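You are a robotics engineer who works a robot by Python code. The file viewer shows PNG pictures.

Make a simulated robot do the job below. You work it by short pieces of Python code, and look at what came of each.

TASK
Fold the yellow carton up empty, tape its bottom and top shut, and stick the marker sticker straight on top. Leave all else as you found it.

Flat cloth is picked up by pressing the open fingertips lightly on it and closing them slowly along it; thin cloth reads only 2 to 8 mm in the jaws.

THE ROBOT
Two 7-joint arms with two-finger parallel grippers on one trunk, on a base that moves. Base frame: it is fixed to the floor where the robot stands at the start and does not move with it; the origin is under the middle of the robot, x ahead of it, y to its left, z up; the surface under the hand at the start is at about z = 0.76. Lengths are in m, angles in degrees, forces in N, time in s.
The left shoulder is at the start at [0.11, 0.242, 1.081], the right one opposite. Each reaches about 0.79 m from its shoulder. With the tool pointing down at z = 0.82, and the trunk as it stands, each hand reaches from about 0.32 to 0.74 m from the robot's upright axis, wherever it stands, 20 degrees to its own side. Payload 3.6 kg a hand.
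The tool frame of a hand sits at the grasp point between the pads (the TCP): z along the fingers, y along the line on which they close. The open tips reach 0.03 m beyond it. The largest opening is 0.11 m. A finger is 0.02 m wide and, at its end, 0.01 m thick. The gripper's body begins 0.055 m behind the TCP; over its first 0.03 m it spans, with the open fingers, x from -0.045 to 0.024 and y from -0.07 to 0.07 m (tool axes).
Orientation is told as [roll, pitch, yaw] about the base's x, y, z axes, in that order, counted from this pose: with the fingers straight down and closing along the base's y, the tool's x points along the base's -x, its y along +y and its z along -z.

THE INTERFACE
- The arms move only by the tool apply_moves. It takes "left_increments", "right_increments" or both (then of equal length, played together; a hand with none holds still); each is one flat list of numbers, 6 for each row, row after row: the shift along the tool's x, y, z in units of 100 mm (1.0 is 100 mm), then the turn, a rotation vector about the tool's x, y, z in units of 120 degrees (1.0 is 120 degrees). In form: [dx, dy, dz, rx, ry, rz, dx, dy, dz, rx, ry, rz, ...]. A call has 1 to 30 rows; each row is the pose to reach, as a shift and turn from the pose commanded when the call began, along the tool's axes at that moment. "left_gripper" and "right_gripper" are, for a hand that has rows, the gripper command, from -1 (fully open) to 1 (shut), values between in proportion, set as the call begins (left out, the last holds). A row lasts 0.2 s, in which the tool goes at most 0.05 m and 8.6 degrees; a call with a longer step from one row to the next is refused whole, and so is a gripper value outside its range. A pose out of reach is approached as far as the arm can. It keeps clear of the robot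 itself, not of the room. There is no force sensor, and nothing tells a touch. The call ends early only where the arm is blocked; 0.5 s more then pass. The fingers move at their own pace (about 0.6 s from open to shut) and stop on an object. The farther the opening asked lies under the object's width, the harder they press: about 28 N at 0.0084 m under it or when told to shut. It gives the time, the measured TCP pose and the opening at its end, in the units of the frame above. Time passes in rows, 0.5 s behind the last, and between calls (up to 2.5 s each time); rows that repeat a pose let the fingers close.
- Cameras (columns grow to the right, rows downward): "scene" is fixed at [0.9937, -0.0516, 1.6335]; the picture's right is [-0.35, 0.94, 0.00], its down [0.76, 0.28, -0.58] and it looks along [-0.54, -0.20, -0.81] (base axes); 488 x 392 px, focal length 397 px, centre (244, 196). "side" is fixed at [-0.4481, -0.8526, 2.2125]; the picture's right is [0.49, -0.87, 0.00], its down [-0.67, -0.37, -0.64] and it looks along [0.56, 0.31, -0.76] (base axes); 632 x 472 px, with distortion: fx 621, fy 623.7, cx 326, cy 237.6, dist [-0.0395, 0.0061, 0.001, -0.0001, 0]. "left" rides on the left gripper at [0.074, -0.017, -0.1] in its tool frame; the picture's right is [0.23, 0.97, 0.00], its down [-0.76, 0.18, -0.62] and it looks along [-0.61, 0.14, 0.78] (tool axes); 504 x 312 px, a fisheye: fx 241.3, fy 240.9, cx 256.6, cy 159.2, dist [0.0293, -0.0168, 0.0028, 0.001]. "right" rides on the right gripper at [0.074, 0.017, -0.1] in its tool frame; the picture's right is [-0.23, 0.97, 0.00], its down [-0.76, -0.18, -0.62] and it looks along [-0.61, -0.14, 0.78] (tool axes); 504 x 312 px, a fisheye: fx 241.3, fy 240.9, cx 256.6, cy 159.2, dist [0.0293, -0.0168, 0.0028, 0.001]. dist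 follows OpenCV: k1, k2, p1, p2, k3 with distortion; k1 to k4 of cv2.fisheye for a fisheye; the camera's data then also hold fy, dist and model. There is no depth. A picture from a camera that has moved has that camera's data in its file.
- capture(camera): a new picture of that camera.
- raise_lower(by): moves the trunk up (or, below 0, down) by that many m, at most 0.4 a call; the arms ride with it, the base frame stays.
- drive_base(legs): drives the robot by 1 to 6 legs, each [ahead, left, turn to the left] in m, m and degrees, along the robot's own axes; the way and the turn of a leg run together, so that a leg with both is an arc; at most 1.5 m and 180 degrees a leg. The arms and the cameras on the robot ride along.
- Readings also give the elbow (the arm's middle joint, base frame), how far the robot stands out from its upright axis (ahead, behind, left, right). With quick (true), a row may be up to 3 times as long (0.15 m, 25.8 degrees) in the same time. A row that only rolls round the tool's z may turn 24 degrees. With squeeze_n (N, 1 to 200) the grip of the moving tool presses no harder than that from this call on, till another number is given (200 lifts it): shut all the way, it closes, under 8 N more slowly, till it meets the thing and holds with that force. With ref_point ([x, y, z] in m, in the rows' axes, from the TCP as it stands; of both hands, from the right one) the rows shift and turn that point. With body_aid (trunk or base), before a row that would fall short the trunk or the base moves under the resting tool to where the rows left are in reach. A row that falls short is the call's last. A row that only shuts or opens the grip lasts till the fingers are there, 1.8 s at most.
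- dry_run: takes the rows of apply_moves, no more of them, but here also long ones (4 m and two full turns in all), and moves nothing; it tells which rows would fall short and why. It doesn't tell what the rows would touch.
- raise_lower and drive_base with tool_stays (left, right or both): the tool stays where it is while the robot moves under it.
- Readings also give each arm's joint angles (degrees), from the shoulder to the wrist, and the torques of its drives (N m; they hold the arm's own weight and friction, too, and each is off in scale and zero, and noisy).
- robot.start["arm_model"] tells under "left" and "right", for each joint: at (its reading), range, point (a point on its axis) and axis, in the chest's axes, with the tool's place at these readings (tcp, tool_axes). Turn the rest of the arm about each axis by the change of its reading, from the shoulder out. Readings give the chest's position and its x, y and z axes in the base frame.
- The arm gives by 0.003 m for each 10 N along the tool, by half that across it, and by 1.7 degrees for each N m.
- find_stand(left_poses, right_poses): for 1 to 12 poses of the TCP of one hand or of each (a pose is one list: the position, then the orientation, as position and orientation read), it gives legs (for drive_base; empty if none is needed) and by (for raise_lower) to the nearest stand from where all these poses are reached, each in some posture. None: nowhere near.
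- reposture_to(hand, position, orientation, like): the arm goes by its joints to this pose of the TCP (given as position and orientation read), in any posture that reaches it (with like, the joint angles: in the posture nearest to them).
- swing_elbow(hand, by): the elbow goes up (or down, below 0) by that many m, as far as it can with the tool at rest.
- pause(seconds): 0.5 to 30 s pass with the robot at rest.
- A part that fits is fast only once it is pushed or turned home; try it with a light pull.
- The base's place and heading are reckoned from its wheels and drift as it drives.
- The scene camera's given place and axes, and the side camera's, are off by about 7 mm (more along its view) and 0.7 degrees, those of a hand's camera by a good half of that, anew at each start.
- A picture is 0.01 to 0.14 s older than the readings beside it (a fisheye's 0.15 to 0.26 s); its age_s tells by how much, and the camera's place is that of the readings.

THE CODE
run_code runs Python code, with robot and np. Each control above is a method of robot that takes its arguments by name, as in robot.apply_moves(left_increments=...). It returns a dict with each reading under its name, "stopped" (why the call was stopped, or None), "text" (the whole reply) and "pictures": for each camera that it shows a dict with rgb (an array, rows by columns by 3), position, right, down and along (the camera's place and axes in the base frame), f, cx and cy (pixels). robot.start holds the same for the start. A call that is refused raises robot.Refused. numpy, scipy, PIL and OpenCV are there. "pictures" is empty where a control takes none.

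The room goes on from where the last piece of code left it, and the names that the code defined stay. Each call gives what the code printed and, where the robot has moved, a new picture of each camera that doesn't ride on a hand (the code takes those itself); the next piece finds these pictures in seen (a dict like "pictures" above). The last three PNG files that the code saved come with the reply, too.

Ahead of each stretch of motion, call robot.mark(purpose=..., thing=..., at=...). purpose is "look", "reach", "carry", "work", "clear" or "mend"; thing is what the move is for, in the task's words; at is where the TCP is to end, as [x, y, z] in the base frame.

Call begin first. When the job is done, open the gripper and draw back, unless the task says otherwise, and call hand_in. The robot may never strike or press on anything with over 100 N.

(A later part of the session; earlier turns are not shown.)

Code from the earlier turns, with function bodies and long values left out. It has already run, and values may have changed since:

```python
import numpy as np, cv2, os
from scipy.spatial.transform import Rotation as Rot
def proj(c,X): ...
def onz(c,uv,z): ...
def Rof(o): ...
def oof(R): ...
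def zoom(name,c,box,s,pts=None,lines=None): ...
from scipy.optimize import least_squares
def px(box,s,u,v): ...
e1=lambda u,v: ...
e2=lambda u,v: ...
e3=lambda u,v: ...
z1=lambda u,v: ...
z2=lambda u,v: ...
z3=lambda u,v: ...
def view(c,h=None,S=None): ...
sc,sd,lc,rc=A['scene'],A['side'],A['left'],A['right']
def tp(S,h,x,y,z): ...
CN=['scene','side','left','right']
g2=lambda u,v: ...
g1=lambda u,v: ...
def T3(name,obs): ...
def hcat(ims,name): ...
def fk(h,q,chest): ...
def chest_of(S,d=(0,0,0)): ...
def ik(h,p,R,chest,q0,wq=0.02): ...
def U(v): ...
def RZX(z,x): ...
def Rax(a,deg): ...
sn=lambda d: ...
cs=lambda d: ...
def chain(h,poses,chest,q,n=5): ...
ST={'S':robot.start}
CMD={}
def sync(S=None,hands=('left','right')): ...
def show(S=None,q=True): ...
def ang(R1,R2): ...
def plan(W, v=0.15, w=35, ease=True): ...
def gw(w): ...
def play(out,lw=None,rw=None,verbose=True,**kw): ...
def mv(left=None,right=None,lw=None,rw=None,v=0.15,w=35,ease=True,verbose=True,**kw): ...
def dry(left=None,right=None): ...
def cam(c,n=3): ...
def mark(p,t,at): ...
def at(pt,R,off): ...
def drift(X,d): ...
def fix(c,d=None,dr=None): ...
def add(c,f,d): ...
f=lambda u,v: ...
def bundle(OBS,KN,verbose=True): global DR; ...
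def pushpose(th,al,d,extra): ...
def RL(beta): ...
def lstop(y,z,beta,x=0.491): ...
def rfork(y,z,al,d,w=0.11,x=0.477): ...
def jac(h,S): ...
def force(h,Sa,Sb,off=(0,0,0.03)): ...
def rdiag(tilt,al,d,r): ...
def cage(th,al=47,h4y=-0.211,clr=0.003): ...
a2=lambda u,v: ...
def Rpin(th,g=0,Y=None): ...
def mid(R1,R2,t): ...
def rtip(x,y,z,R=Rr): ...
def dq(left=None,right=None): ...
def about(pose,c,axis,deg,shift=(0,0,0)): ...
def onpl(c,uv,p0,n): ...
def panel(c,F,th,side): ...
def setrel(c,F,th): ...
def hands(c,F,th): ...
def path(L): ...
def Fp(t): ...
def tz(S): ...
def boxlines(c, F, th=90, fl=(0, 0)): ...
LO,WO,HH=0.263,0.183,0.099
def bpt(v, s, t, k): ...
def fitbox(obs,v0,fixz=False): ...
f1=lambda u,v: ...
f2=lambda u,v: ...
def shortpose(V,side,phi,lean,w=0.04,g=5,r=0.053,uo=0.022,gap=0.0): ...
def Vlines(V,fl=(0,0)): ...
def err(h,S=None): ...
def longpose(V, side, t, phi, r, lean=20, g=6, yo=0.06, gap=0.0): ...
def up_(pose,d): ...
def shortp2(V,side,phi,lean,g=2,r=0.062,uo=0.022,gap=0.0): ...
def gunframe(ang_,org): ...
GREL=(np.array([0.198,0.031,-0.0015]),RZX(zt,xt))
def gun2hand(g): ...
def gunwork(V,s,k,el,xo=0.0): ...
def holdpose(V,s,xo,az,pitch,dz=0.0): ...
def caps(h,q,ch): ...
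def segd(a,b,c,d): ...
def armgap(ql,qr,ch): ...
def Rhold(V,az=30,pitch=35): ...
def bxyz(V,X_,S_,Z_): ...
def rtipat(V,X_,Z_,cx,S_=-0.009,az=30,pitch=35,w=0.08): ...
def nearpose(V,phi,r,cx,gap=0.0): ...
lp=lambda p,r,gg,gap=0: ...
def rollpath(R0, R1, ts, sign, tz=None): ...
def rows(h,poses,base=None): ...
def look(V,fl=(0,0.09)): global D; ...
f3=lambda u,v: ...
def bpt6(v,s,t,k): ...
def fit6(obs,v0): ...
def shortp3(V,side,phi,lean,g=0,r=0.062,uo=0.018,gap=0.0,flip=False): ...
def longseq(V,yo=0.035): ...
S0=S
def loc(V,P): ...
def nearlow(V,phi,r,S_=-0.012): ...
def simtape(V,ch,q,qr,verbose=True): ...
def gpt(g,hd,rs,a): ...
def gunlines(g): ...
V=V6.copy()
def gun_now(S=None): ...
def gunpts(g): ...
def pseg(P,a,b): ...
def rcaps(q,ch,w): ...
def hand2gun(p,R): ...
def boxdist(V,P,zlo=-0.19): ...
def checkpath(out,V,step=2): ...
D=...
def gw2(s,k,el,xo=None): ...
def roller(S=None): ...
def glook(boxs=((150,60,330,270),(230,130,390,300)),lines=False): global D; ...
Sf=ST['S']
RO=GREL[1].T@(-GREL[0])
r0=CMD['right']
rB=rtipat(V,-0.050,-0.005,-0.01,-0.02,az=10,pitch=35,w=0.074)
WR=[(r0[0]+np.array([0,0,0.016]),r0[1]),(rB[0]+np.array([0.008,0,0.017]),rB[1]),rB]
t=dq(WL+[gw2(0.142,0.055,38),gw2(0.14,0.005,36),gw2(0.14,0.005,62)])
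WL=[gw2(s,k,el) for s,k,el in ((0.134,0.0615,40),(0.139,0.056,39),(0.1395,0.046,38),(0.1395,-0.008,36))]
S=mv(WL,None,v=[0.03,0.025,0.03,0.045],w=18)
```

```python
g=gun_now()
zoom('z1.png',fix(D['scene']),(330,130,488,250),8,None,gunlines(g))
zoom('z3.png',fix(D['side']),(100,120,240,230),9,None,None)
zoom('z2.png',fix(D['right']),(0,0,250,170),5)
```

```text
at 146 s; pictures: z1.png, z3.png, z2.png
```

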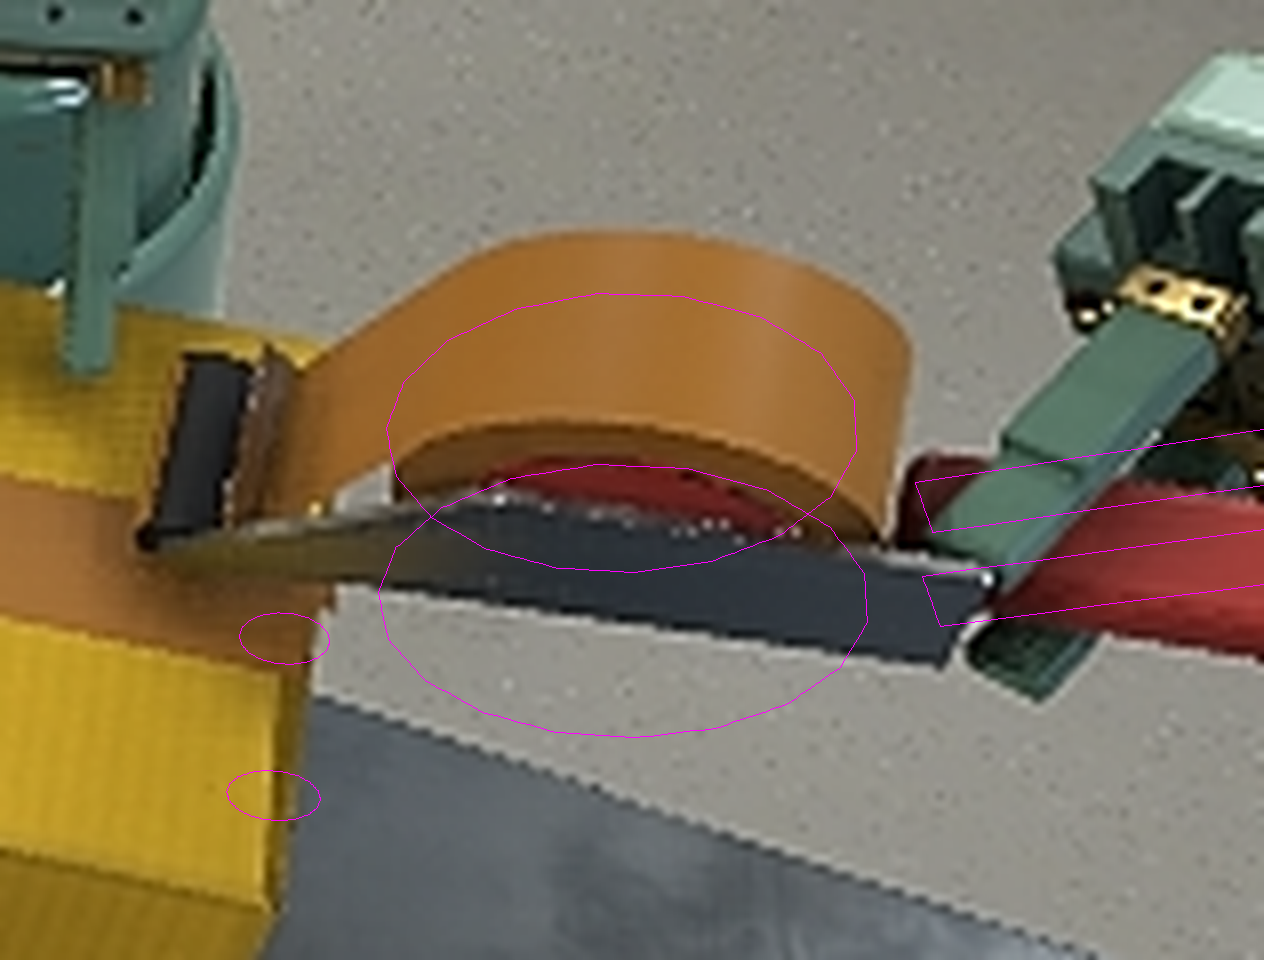

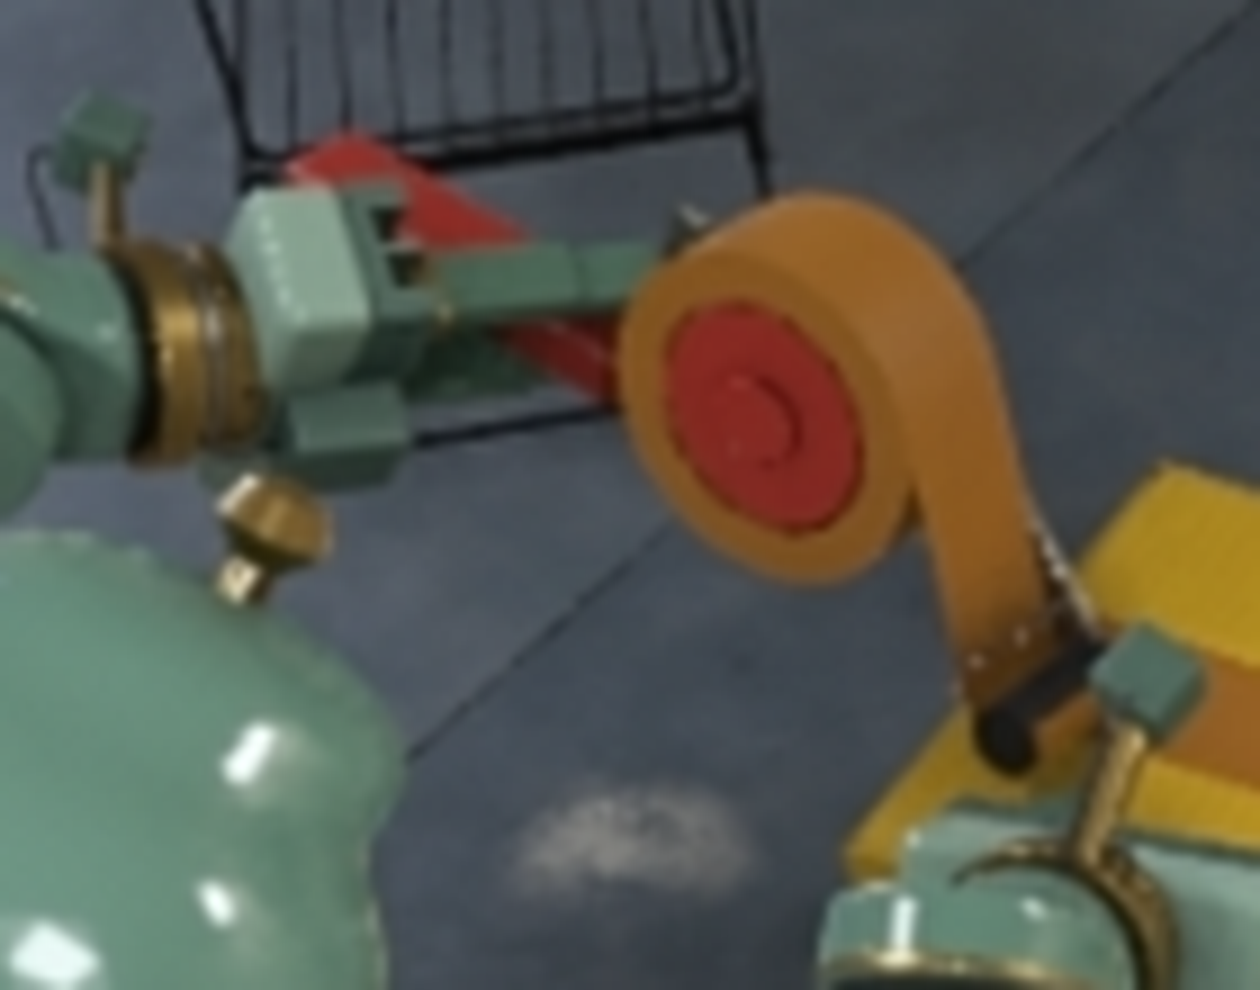

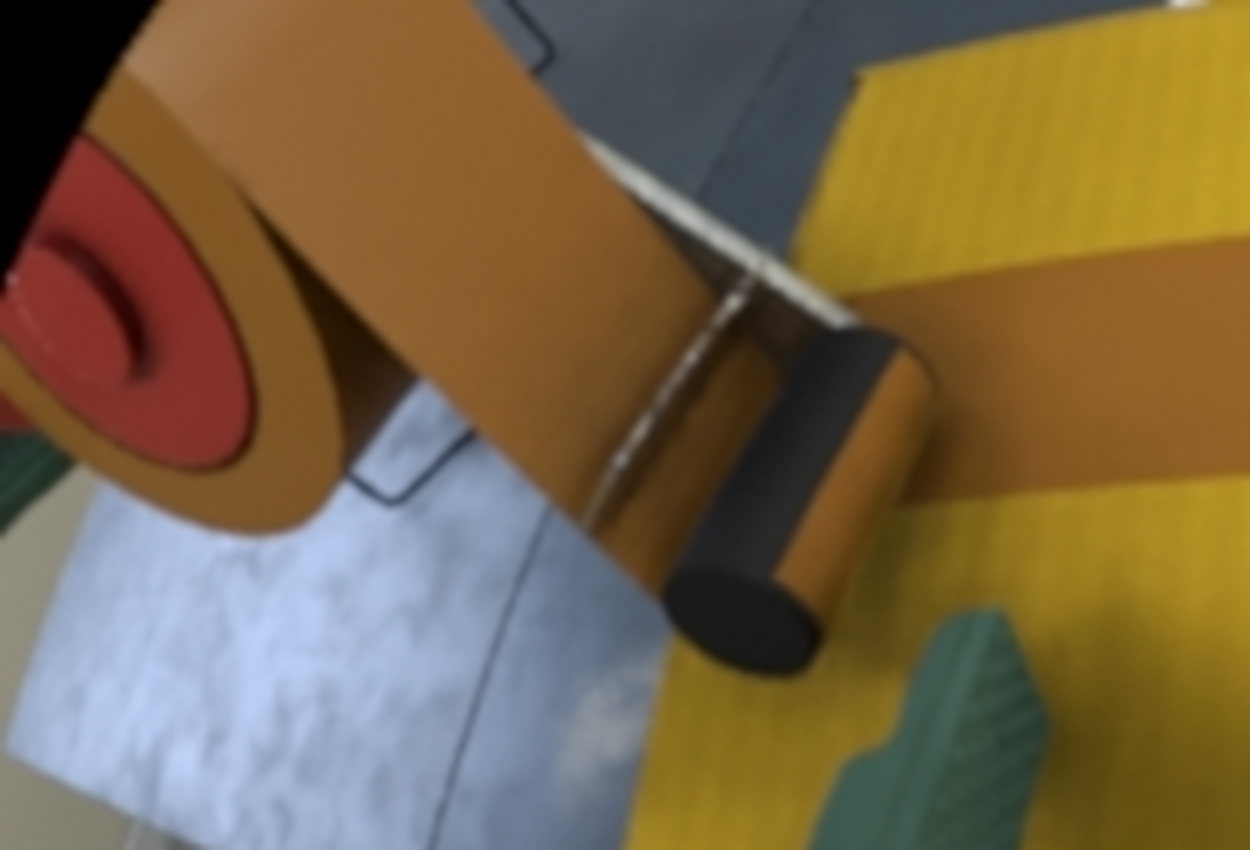

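```python
def fitgun(obs,g0):
    def mk(v): return g0[0]+v[:3],Rot.from_rotvec(v[3:]).as_matrix()@g0[1]
    def res(v):
        g=mk(v); return np.concatenate([(proj(c,gpt(g,*m))[0]-u)*w for c,u,m,w in obs])
    s=least_squares(res,np.zeros(6),x_scale=[.01]*3+[.05]*3); print(np.round(s.fun,1)); return mk(s.x)
cr=fix(D['right']); cs_=fix(D['scene']); cd=fix(D['side'])
obs=[(cr,px((0,0),5,742,622),(0,0,-0.026),0.5),(cd,px((100,120),9,1005,740),(0,0,-0.026),1),(cr,px((0,0),5,868,372),(0,0,0.026),0.3),(cs_,px((330,130),8,185,540),(0,0,0.026),0.7),
(cd,px((100,120),9,757,420),(0.103,0.059,-0.034),1),(cr,px((0,0),5,70,315),(0.103,0.059,-0.034),0.3),(cd,px((100,120),9,320,160),(0.292,0.031,0),0.7),(cs_,px((330,130),8,650,560),(0.103,0.059,0.025),0.2)]
gt=fitgun(obs,gun_now())
S=ST['S']; Rt=Rof(S['left_orientation']); pt=np.array(S['left_position'])
print('roller',np.round(loc(V,gt[0]),4),'ends',np.round(loc(V,gpt(gt,0,0,-0.026)),4),np.round(loc(V,gpt(gt,0,0,0.026)),4))
print('TCP in gun',np.round(gt[1].T@(pt-gt[0]),4))
dR=Rt.T@gt[1]@GREL[1]; print('twist in tool axes',np.round(np.degrees(Rot.from_matrix(dR).as_rotvec()),1))
print('gun axes in carton',np.round(Rax([0,0,1],V[3]).T@gt[1],3))
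zoom('z1.png',cs_,(330,130,488,250),8,None,gunlines(gt)); zoom('z3.png',cd,(100,120,240,230),9,None,gunlines(gt)); zoom('z2.png',fix(D['left']),(0,0,504,312),2.5,None,gunlines(gt))
```

```text
[-0.8 -0.4  0.2 -0.   0.4  0.7 -0.4  0.9  0.1  0.6 -0.7  0.1  0.3  0.2
 -0.8 -0.7]
roller [-0.0322  0.0952  0.0181] ends [-0.0568  0.0965  0.0265] [-0.0077  0.0939  0.0096]
TCP in gun [ 0.2004  0.0301 -0.0054]
twist in tool axes [ -0.  -10.8 -25.1]
gun axes in carton [[ 0.123  0.304  0.945]
 [ 0.971 -0.235 -0.051]
 [ 0.207  0.923 -0.324]]
at 146 s; pictures: z1.png, z3.png, z2.png
```

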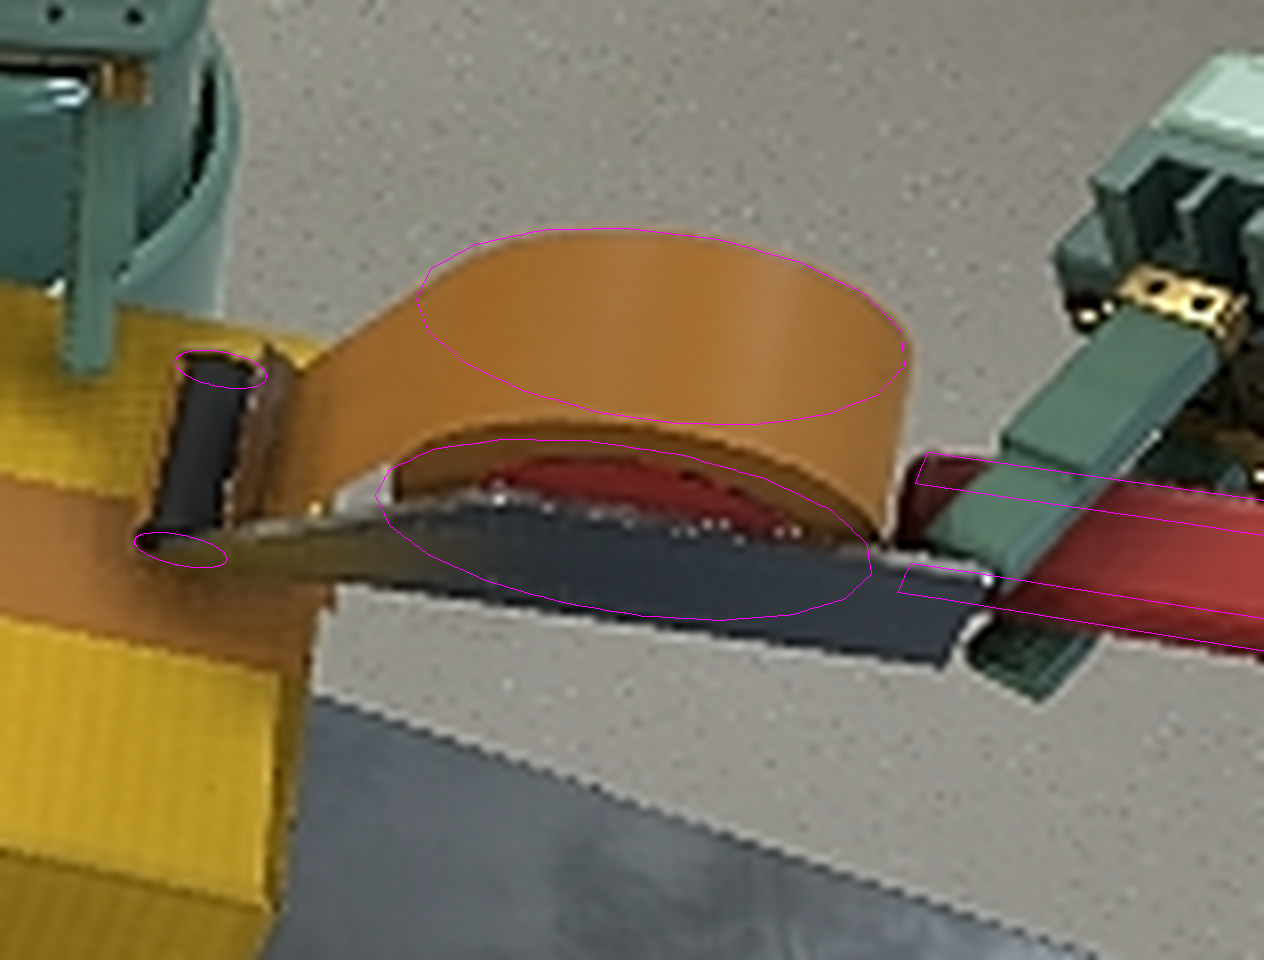

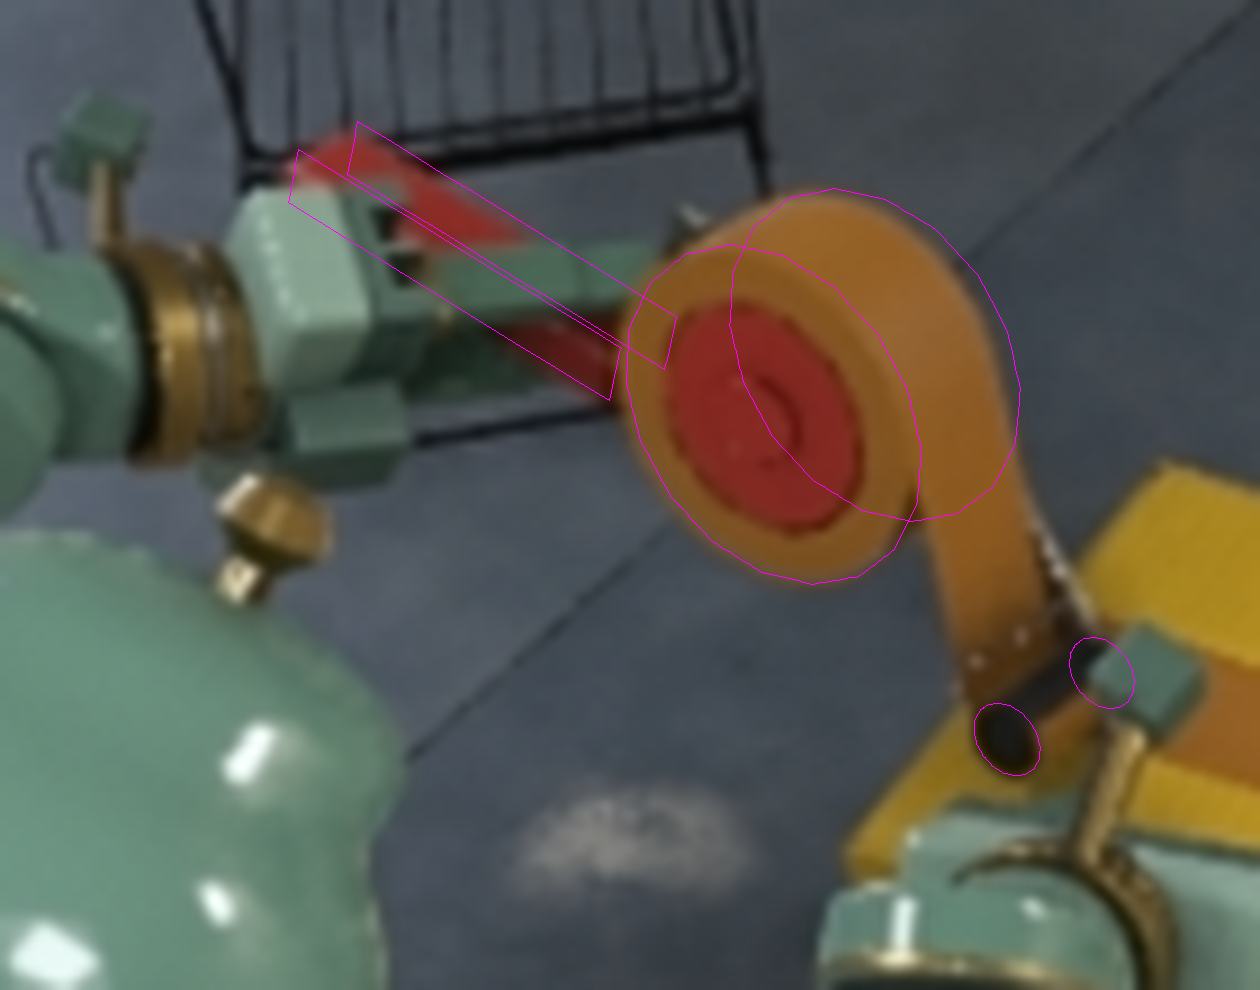

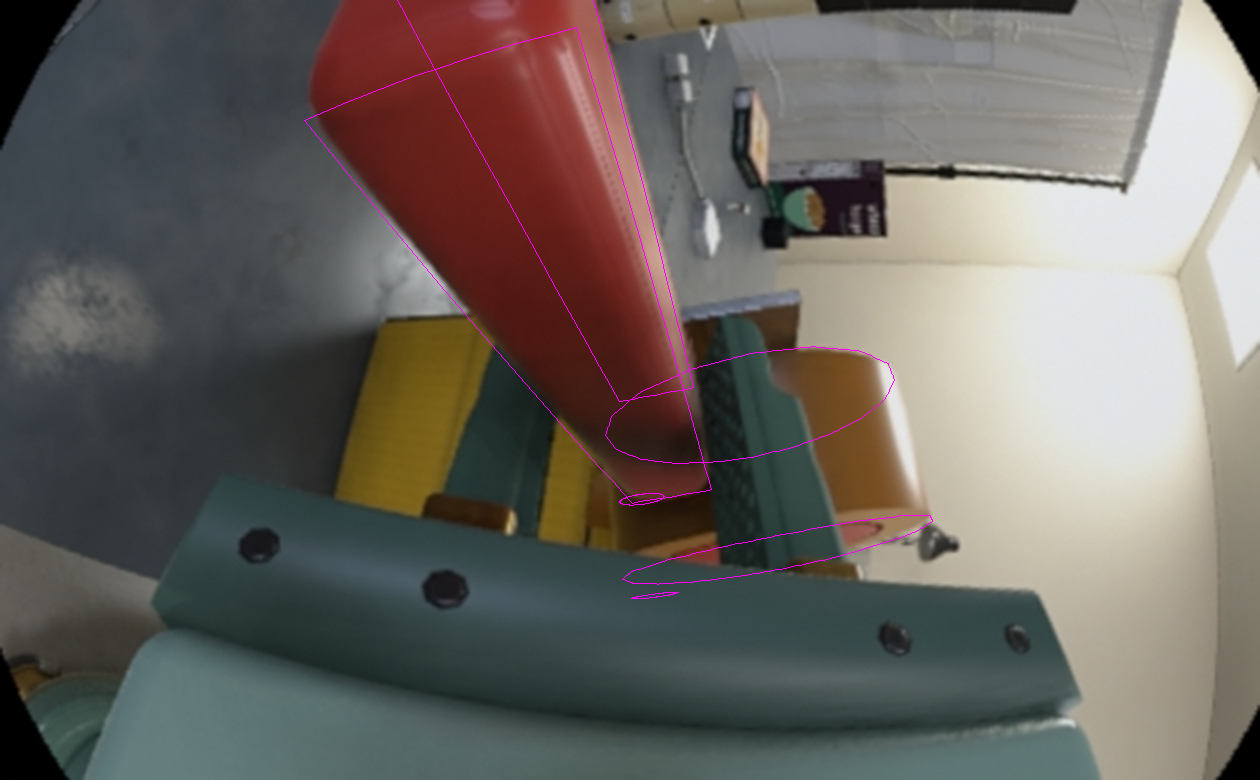

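```python
GREL0=GREL
GREL=(np.array([0.2004,0.031,-0.0054]),Rax([0,1,0],-29.2))
print(np.round(GREL[1],3))
R1=CMD['left'][1]; Rg=R1@GREL[1].T
pr=bxyz(V,-0.028,0.100,0.072-HH/2)
W1=(pr+Rg@GREL[0],R1); print(np.round(W1[0]-CMD['left'][0],3))
mark('mend','tape gun twisted in the grip',W1[0])
S=mv([W1],None,v=0.045)
print(roller())
D={c:cam(c) for c in CN}; g=gun_now()
zoom('z1.png',fix(D['scene']),(330,110,488,250),8,None,gunlines(g)); zoom('z3.png',fix(D['side']),(100,100,260,230),8,None,gunlines(g))
hcat([zoom(None,fix(D['left']),(100,0,404,312),2.5,None,gunlines(g)),zoom(None,fix(D['right']),(0,0,300,200),3.9,None,gunlines(g))],'z2.png')
```

```text
[[ 0.873  0.    -0.488]
 [ 0.     1.     0.   ]
 [ 0.488  0.     0.873]]
[ 0.012 -0.039  0.08 ]
t 148.8 stopped: None
  left [0.454  0.154  1.1113] [64.3, 27.6, -130.0] w 0.0218 err mm [ 0.5  0.8 -3.1] deg [ 1.  -0.1  0.2]
     q [62.2, 69.4, -50.3, 113.5, 73.3, -40.2, -89.9] tau [11.87, 5.69, 9.52, 1.68, -0.11, 1.33, 0.32] elbow [0.0584, 0.3906, 1.1402]
  right [ 0.3972 -0.078   0.9785] [-0.2, 56.3, -164.2] w 0.0741 err mm [-0.7 -0.2  7.6] deg [ 0.5 -1.2 -0.2]
     q [62.9, 9.9, -76.0, 105.2, 36.2, -99.9, -81.5] tau [6.45, 0.02, 1.11, 0.01, 1.85, 0.23, 0.11] elbow [0.2067, -0.4038, 1.0284]
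[-0.0265  0.1031  0.0663]
at 149 s; pictures: scene, side, z1.png, z3.png, z2.png
```

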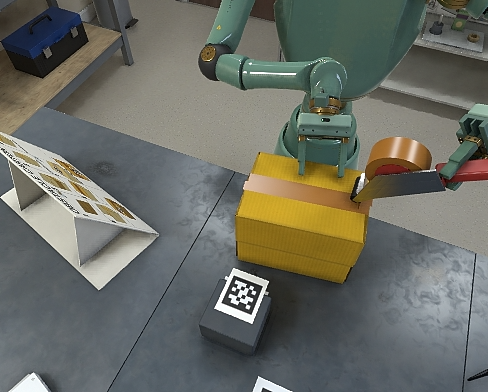

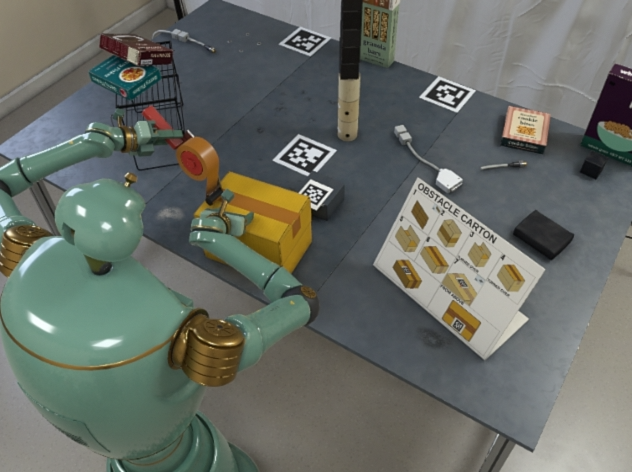

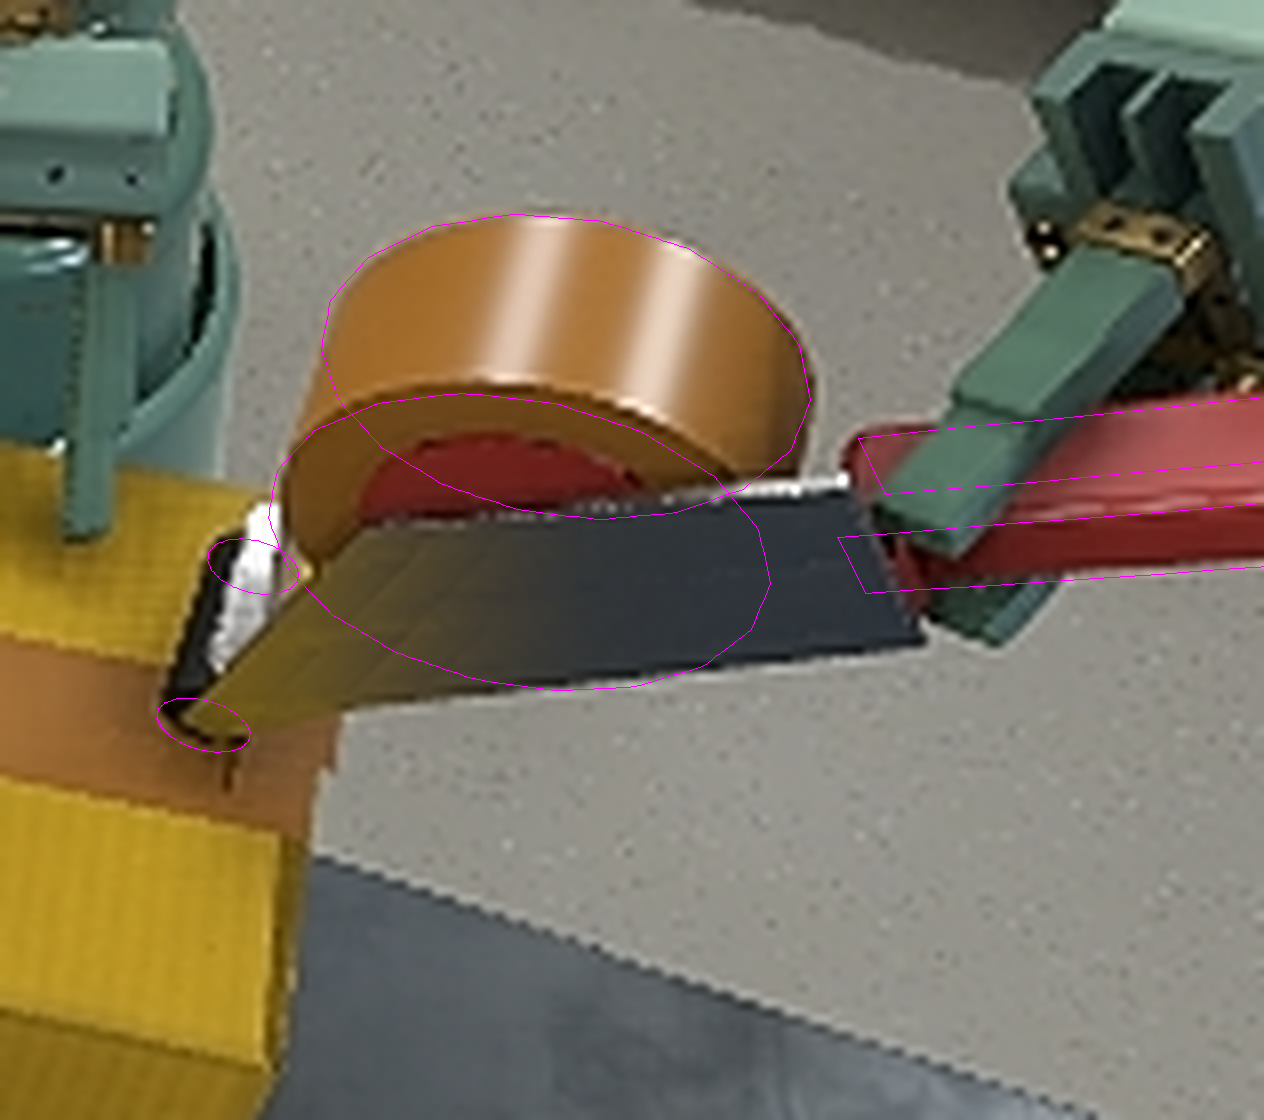

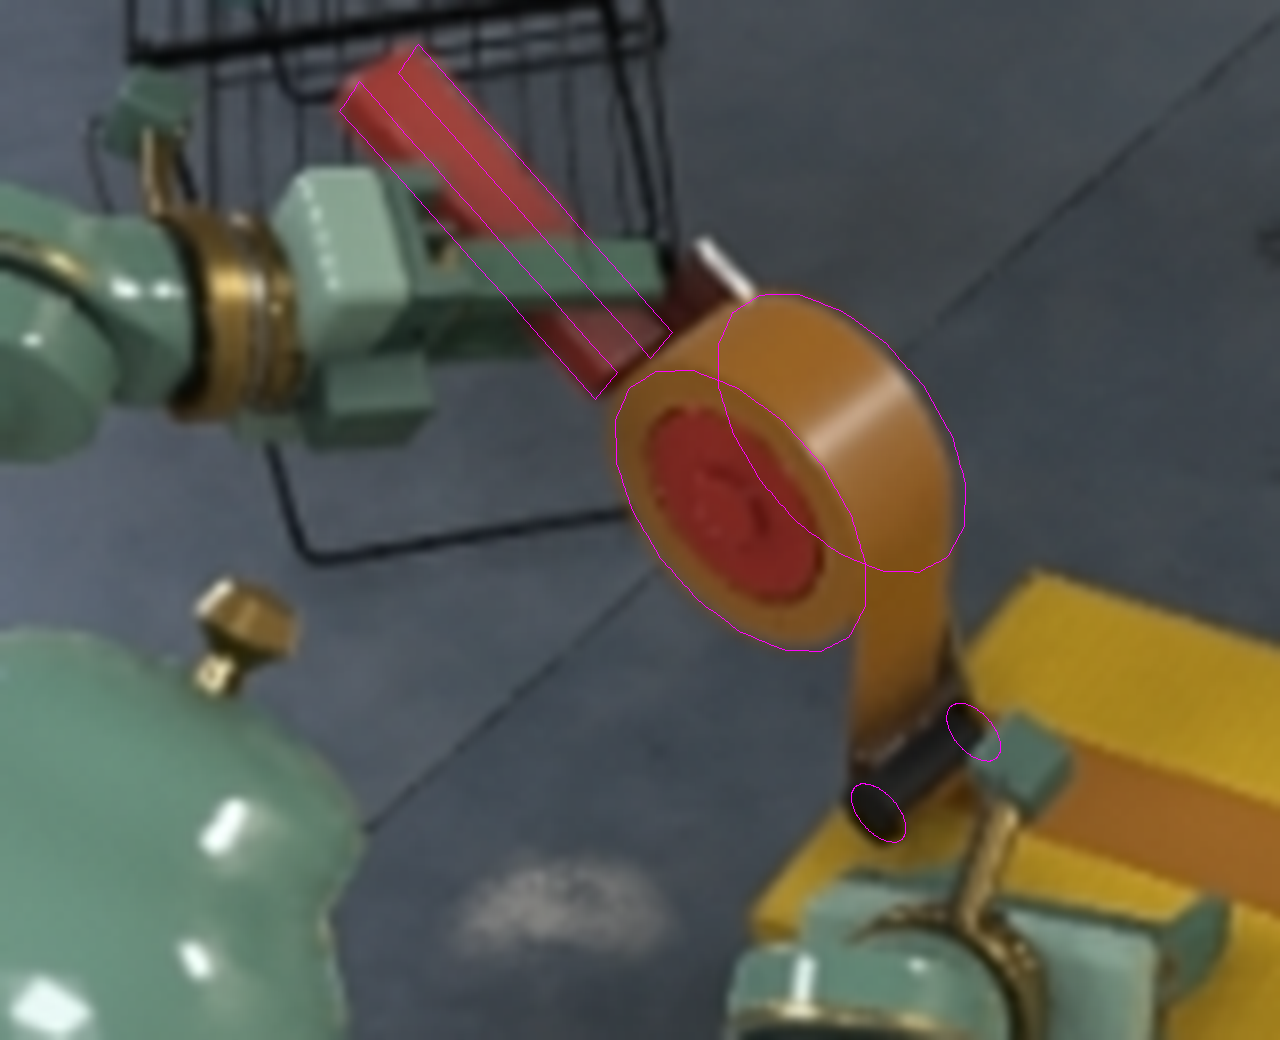

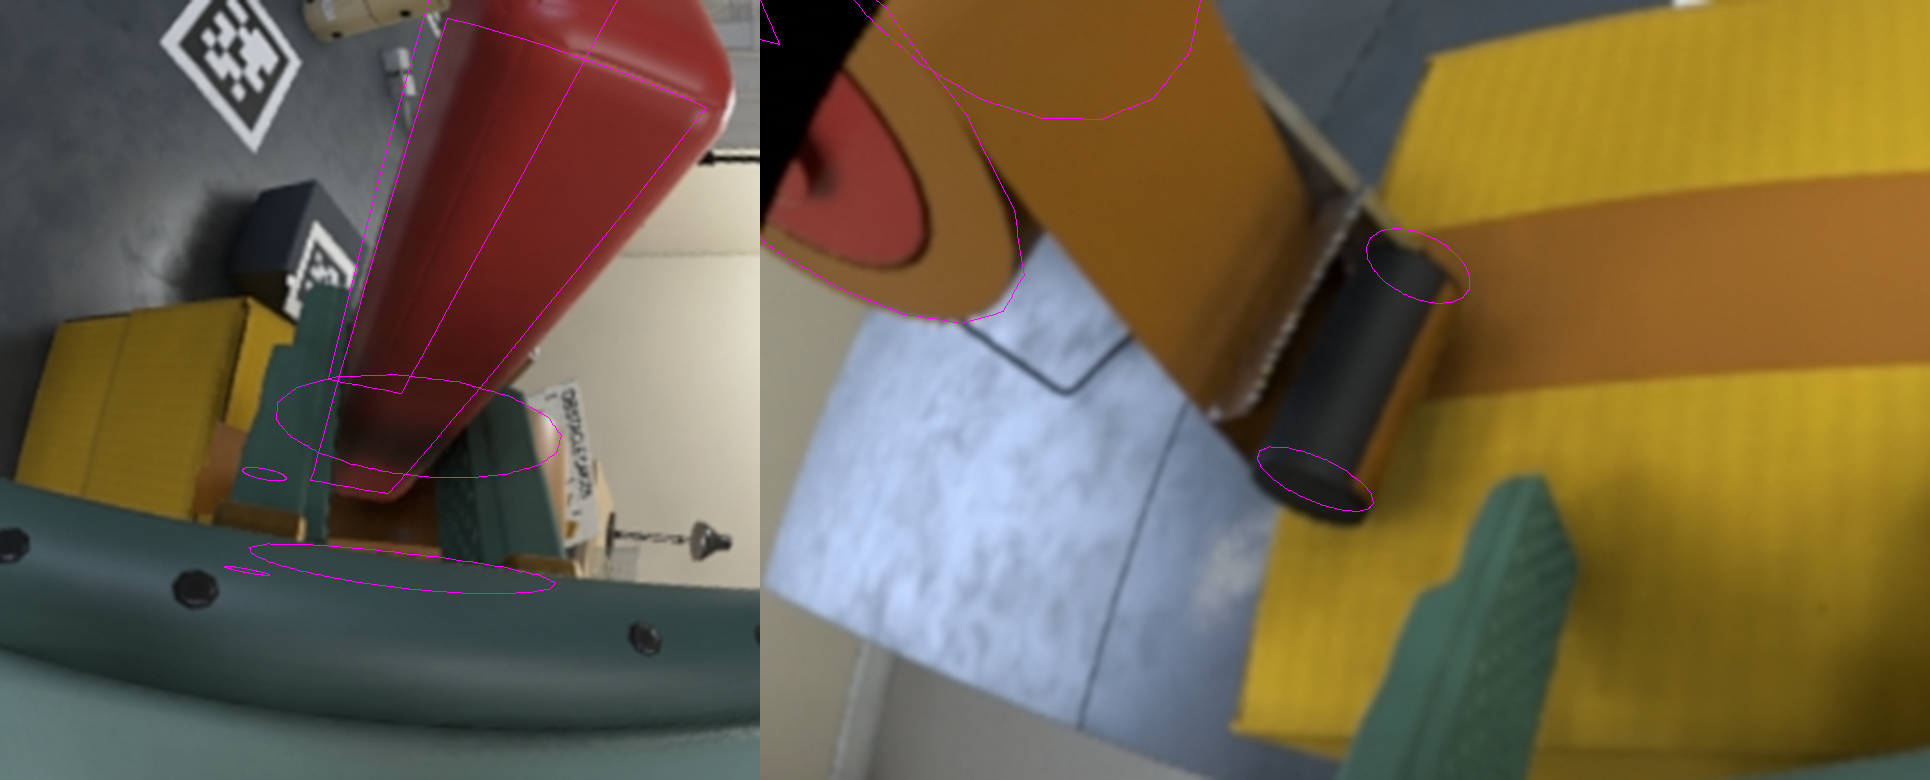

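```python
SAG=np.array([0.003,-0.0057])
def gfree(s,k,el,xo=None): return gw2(s-SAG[0],k-SAG[1],el,xo)
XO=0.0
WL=[gfree(0.108,0.069,35,-0.010),gfree(0.113,0.0625,35),gfree(0.131,0.0635,34),gfree(0.143,0.0635,33),gfree(0.148,0.053,32),gfree(0.143,0.043,31),gfree(0.1405,0.036,30)]
t=dq(WL+[gfree(0.14,-0.008,30),gfree(0.14,-0.008,62)]); print(t)
if 'every row' in t:
    mark('work','tape gun on the bottom seam',gfree(0.14,-0.008,30)[0])
    S=mv(WL,None,v=[0.05,0.03,0.03,0.03,0.03,0.025,0.025],w=18)
    print(roller())
    D={c:cam(c) for c in CN}; g=gun_now()
    zoom('z1.png',fix(D['scene']),(330,150,450,270),9,None,gunlines(g)); zoom('z3.png',fix(D['left']),(0,80,300,260),4)
    zoom('z2.png',fix(D['right']),(0,0,300,200),3.9,None,gunlines(g))
```

```text
every row is in reach
t 153.0 stopped: None
  left [0.4372 0.2096 1.0683] [73.3, 26.8, -116.8] w 0.0218 err mm [-1.   4.  -1.4] deg [1.2 0.4 0.3]
     q [40.4, 76.4, -41.4, 115.4, 34.9, -22.1, -63.1] tau [10.99, 6.7, 8.92, 4.6, 0.49, 1.86, 0.73] elbow [0.0123, 0.4026, 1.1334]
  right [ 0.396  -0.0771  0.9776] [-0.2, 56.3, -164.2] w 0.0741 err mm [-1.9  0.7  6.7] deg [ 0.5 -1.2 -0.2]
     q [62.9, 9.9, -76.0, 105.2, 36.1, -99.9, -81.5] tau [6.18, -0.37, 1.06, -0.04, 1.88, 0.27, 0.06] elbow [0.2067, -0.4038, 1.0284]
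[-0.0002  0.1445  0.0368]
at 153 s; pictures: scene, side, z1.png, z3.png, z2.png
```

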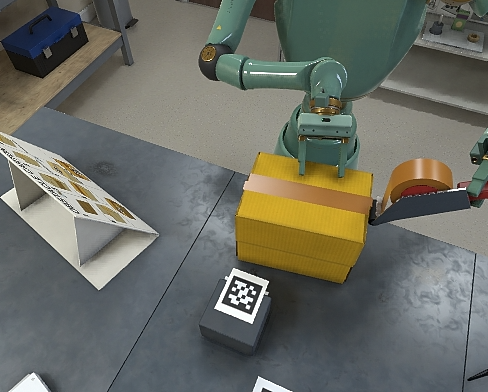

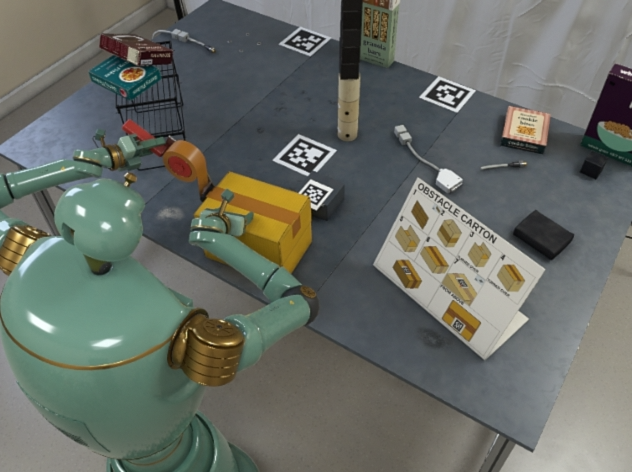

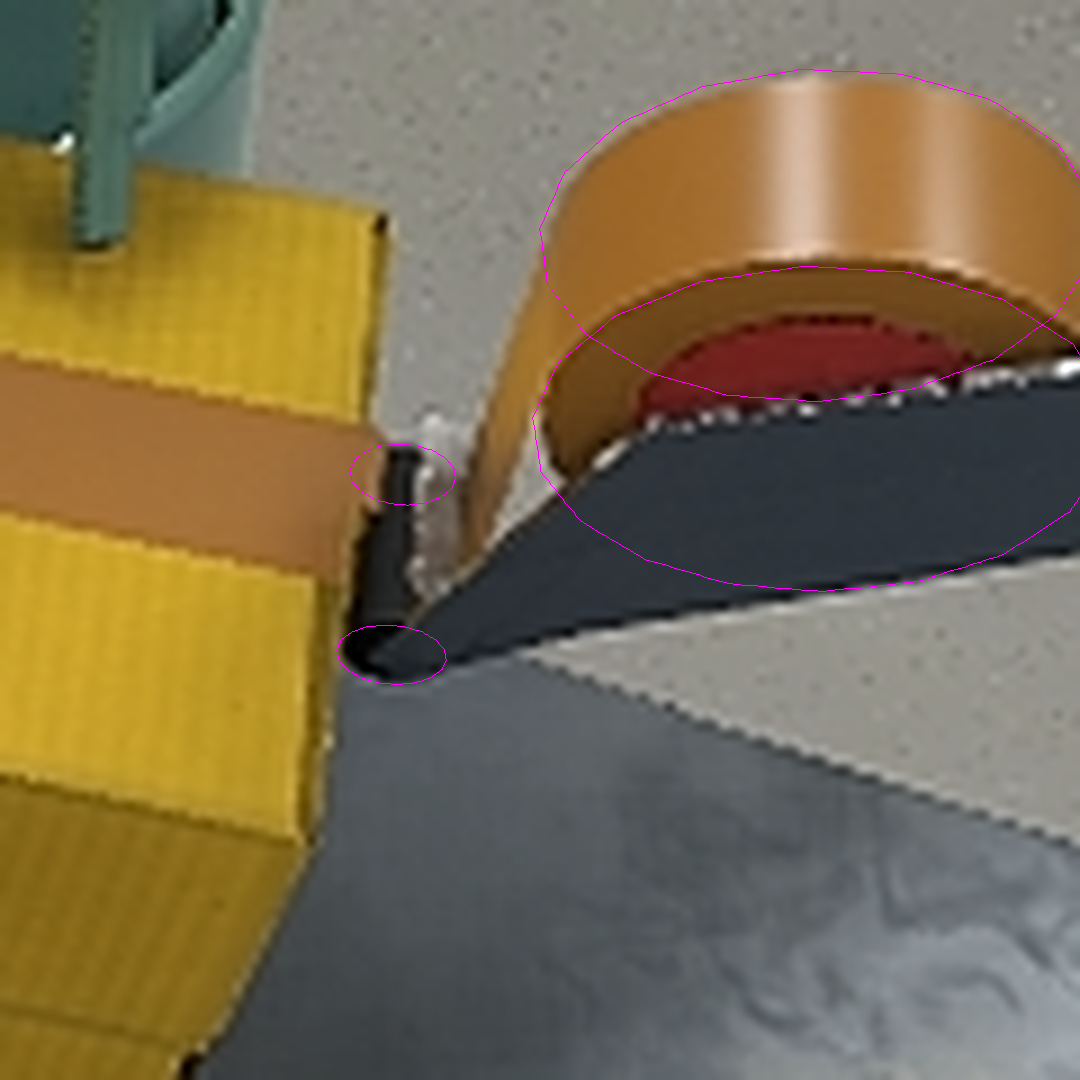

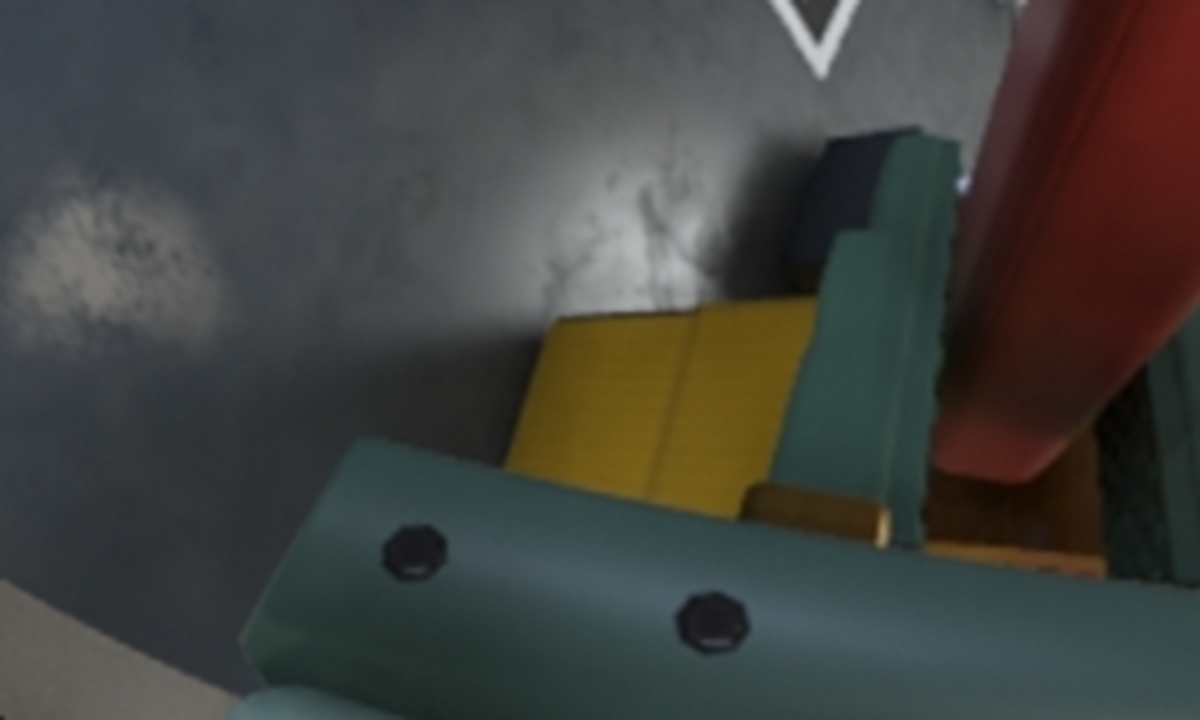

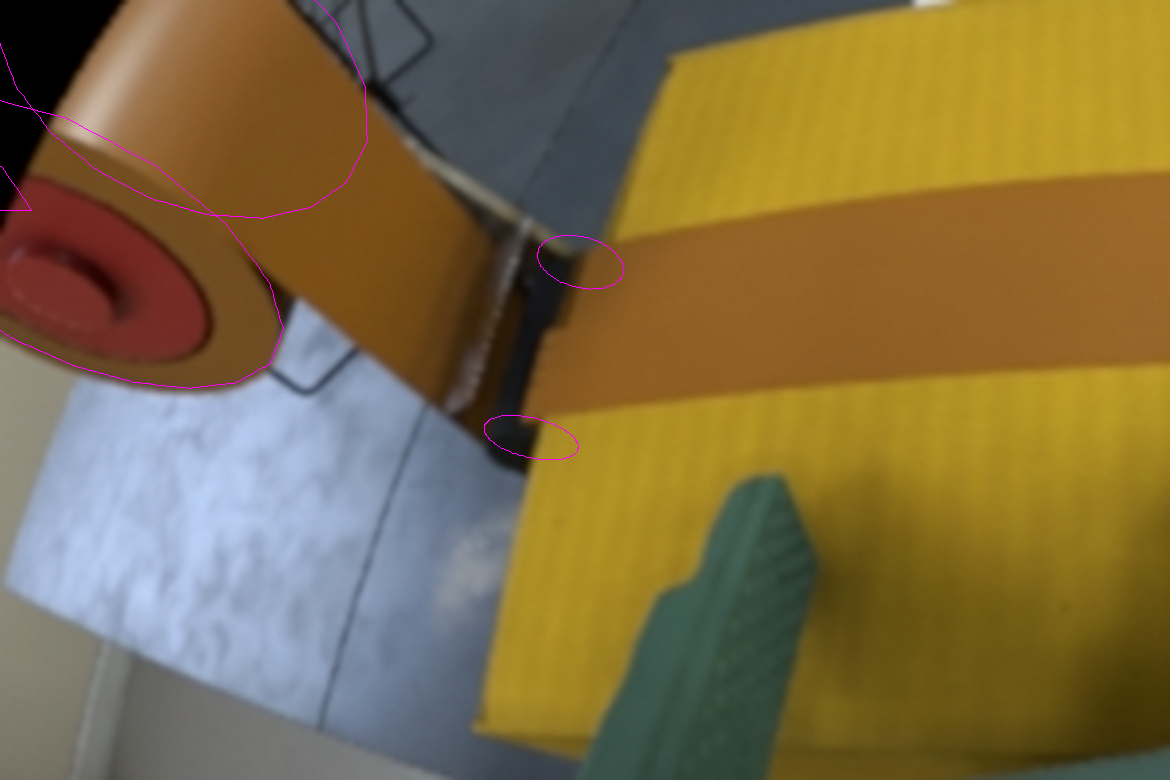

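```python
S=mv([gfree(0.140,-0.008,31)],None,v=0.04,w=18)
print(roller())
def wlook():
    global D
    D={c:cam(c) for c in CN}; g=gun_now()
    zoom('z1.png',fix(D['scene']),(330,150,450,270),9); zoom('z3.png',fix(D['left']),(0,80,300,260),4)
    zoom('z2.png',fix(D['right']),(0,0,300,200),3.9)
wlook()
```

```text
t 154.7 stopped: None
  left [0.4388 0.2067 1.0255] [72.6, 27.5, -117.1] w 0.0217 err mm [ 0.3  3.9 -3. ] deg [1.1 0.5 0.3]
     q [33.0, 72.5, -38.4, 113.1, 25.2, -20.3, -60.4] tau [10.37, 7.83, 8.53, 5.07, 0.55, 2.0, 0.73] elbow [0.0083, 0.3986, 1.1108]
  right [ 0.396  -0.0772  0.9776] [-0.2, 56.3, -164.1] w 0.0741 err mm [-1.9  0.6  6.7] deg [ 0.5 -1.2 -0.1]
     q [62.9, 9.9, -76.0, 105.2, 36.1, -99.9, -81.5] tau [6.24, -0.1, 1.13, 0.04, 1.92, 0.25, 0.08] elbow [0.2067, -0.4038, 1.0284]
[ 0.0008  0.1435 -0.0085]
at 155 s; pictures: scene, side, z1.png, z3.png, z2.png
```

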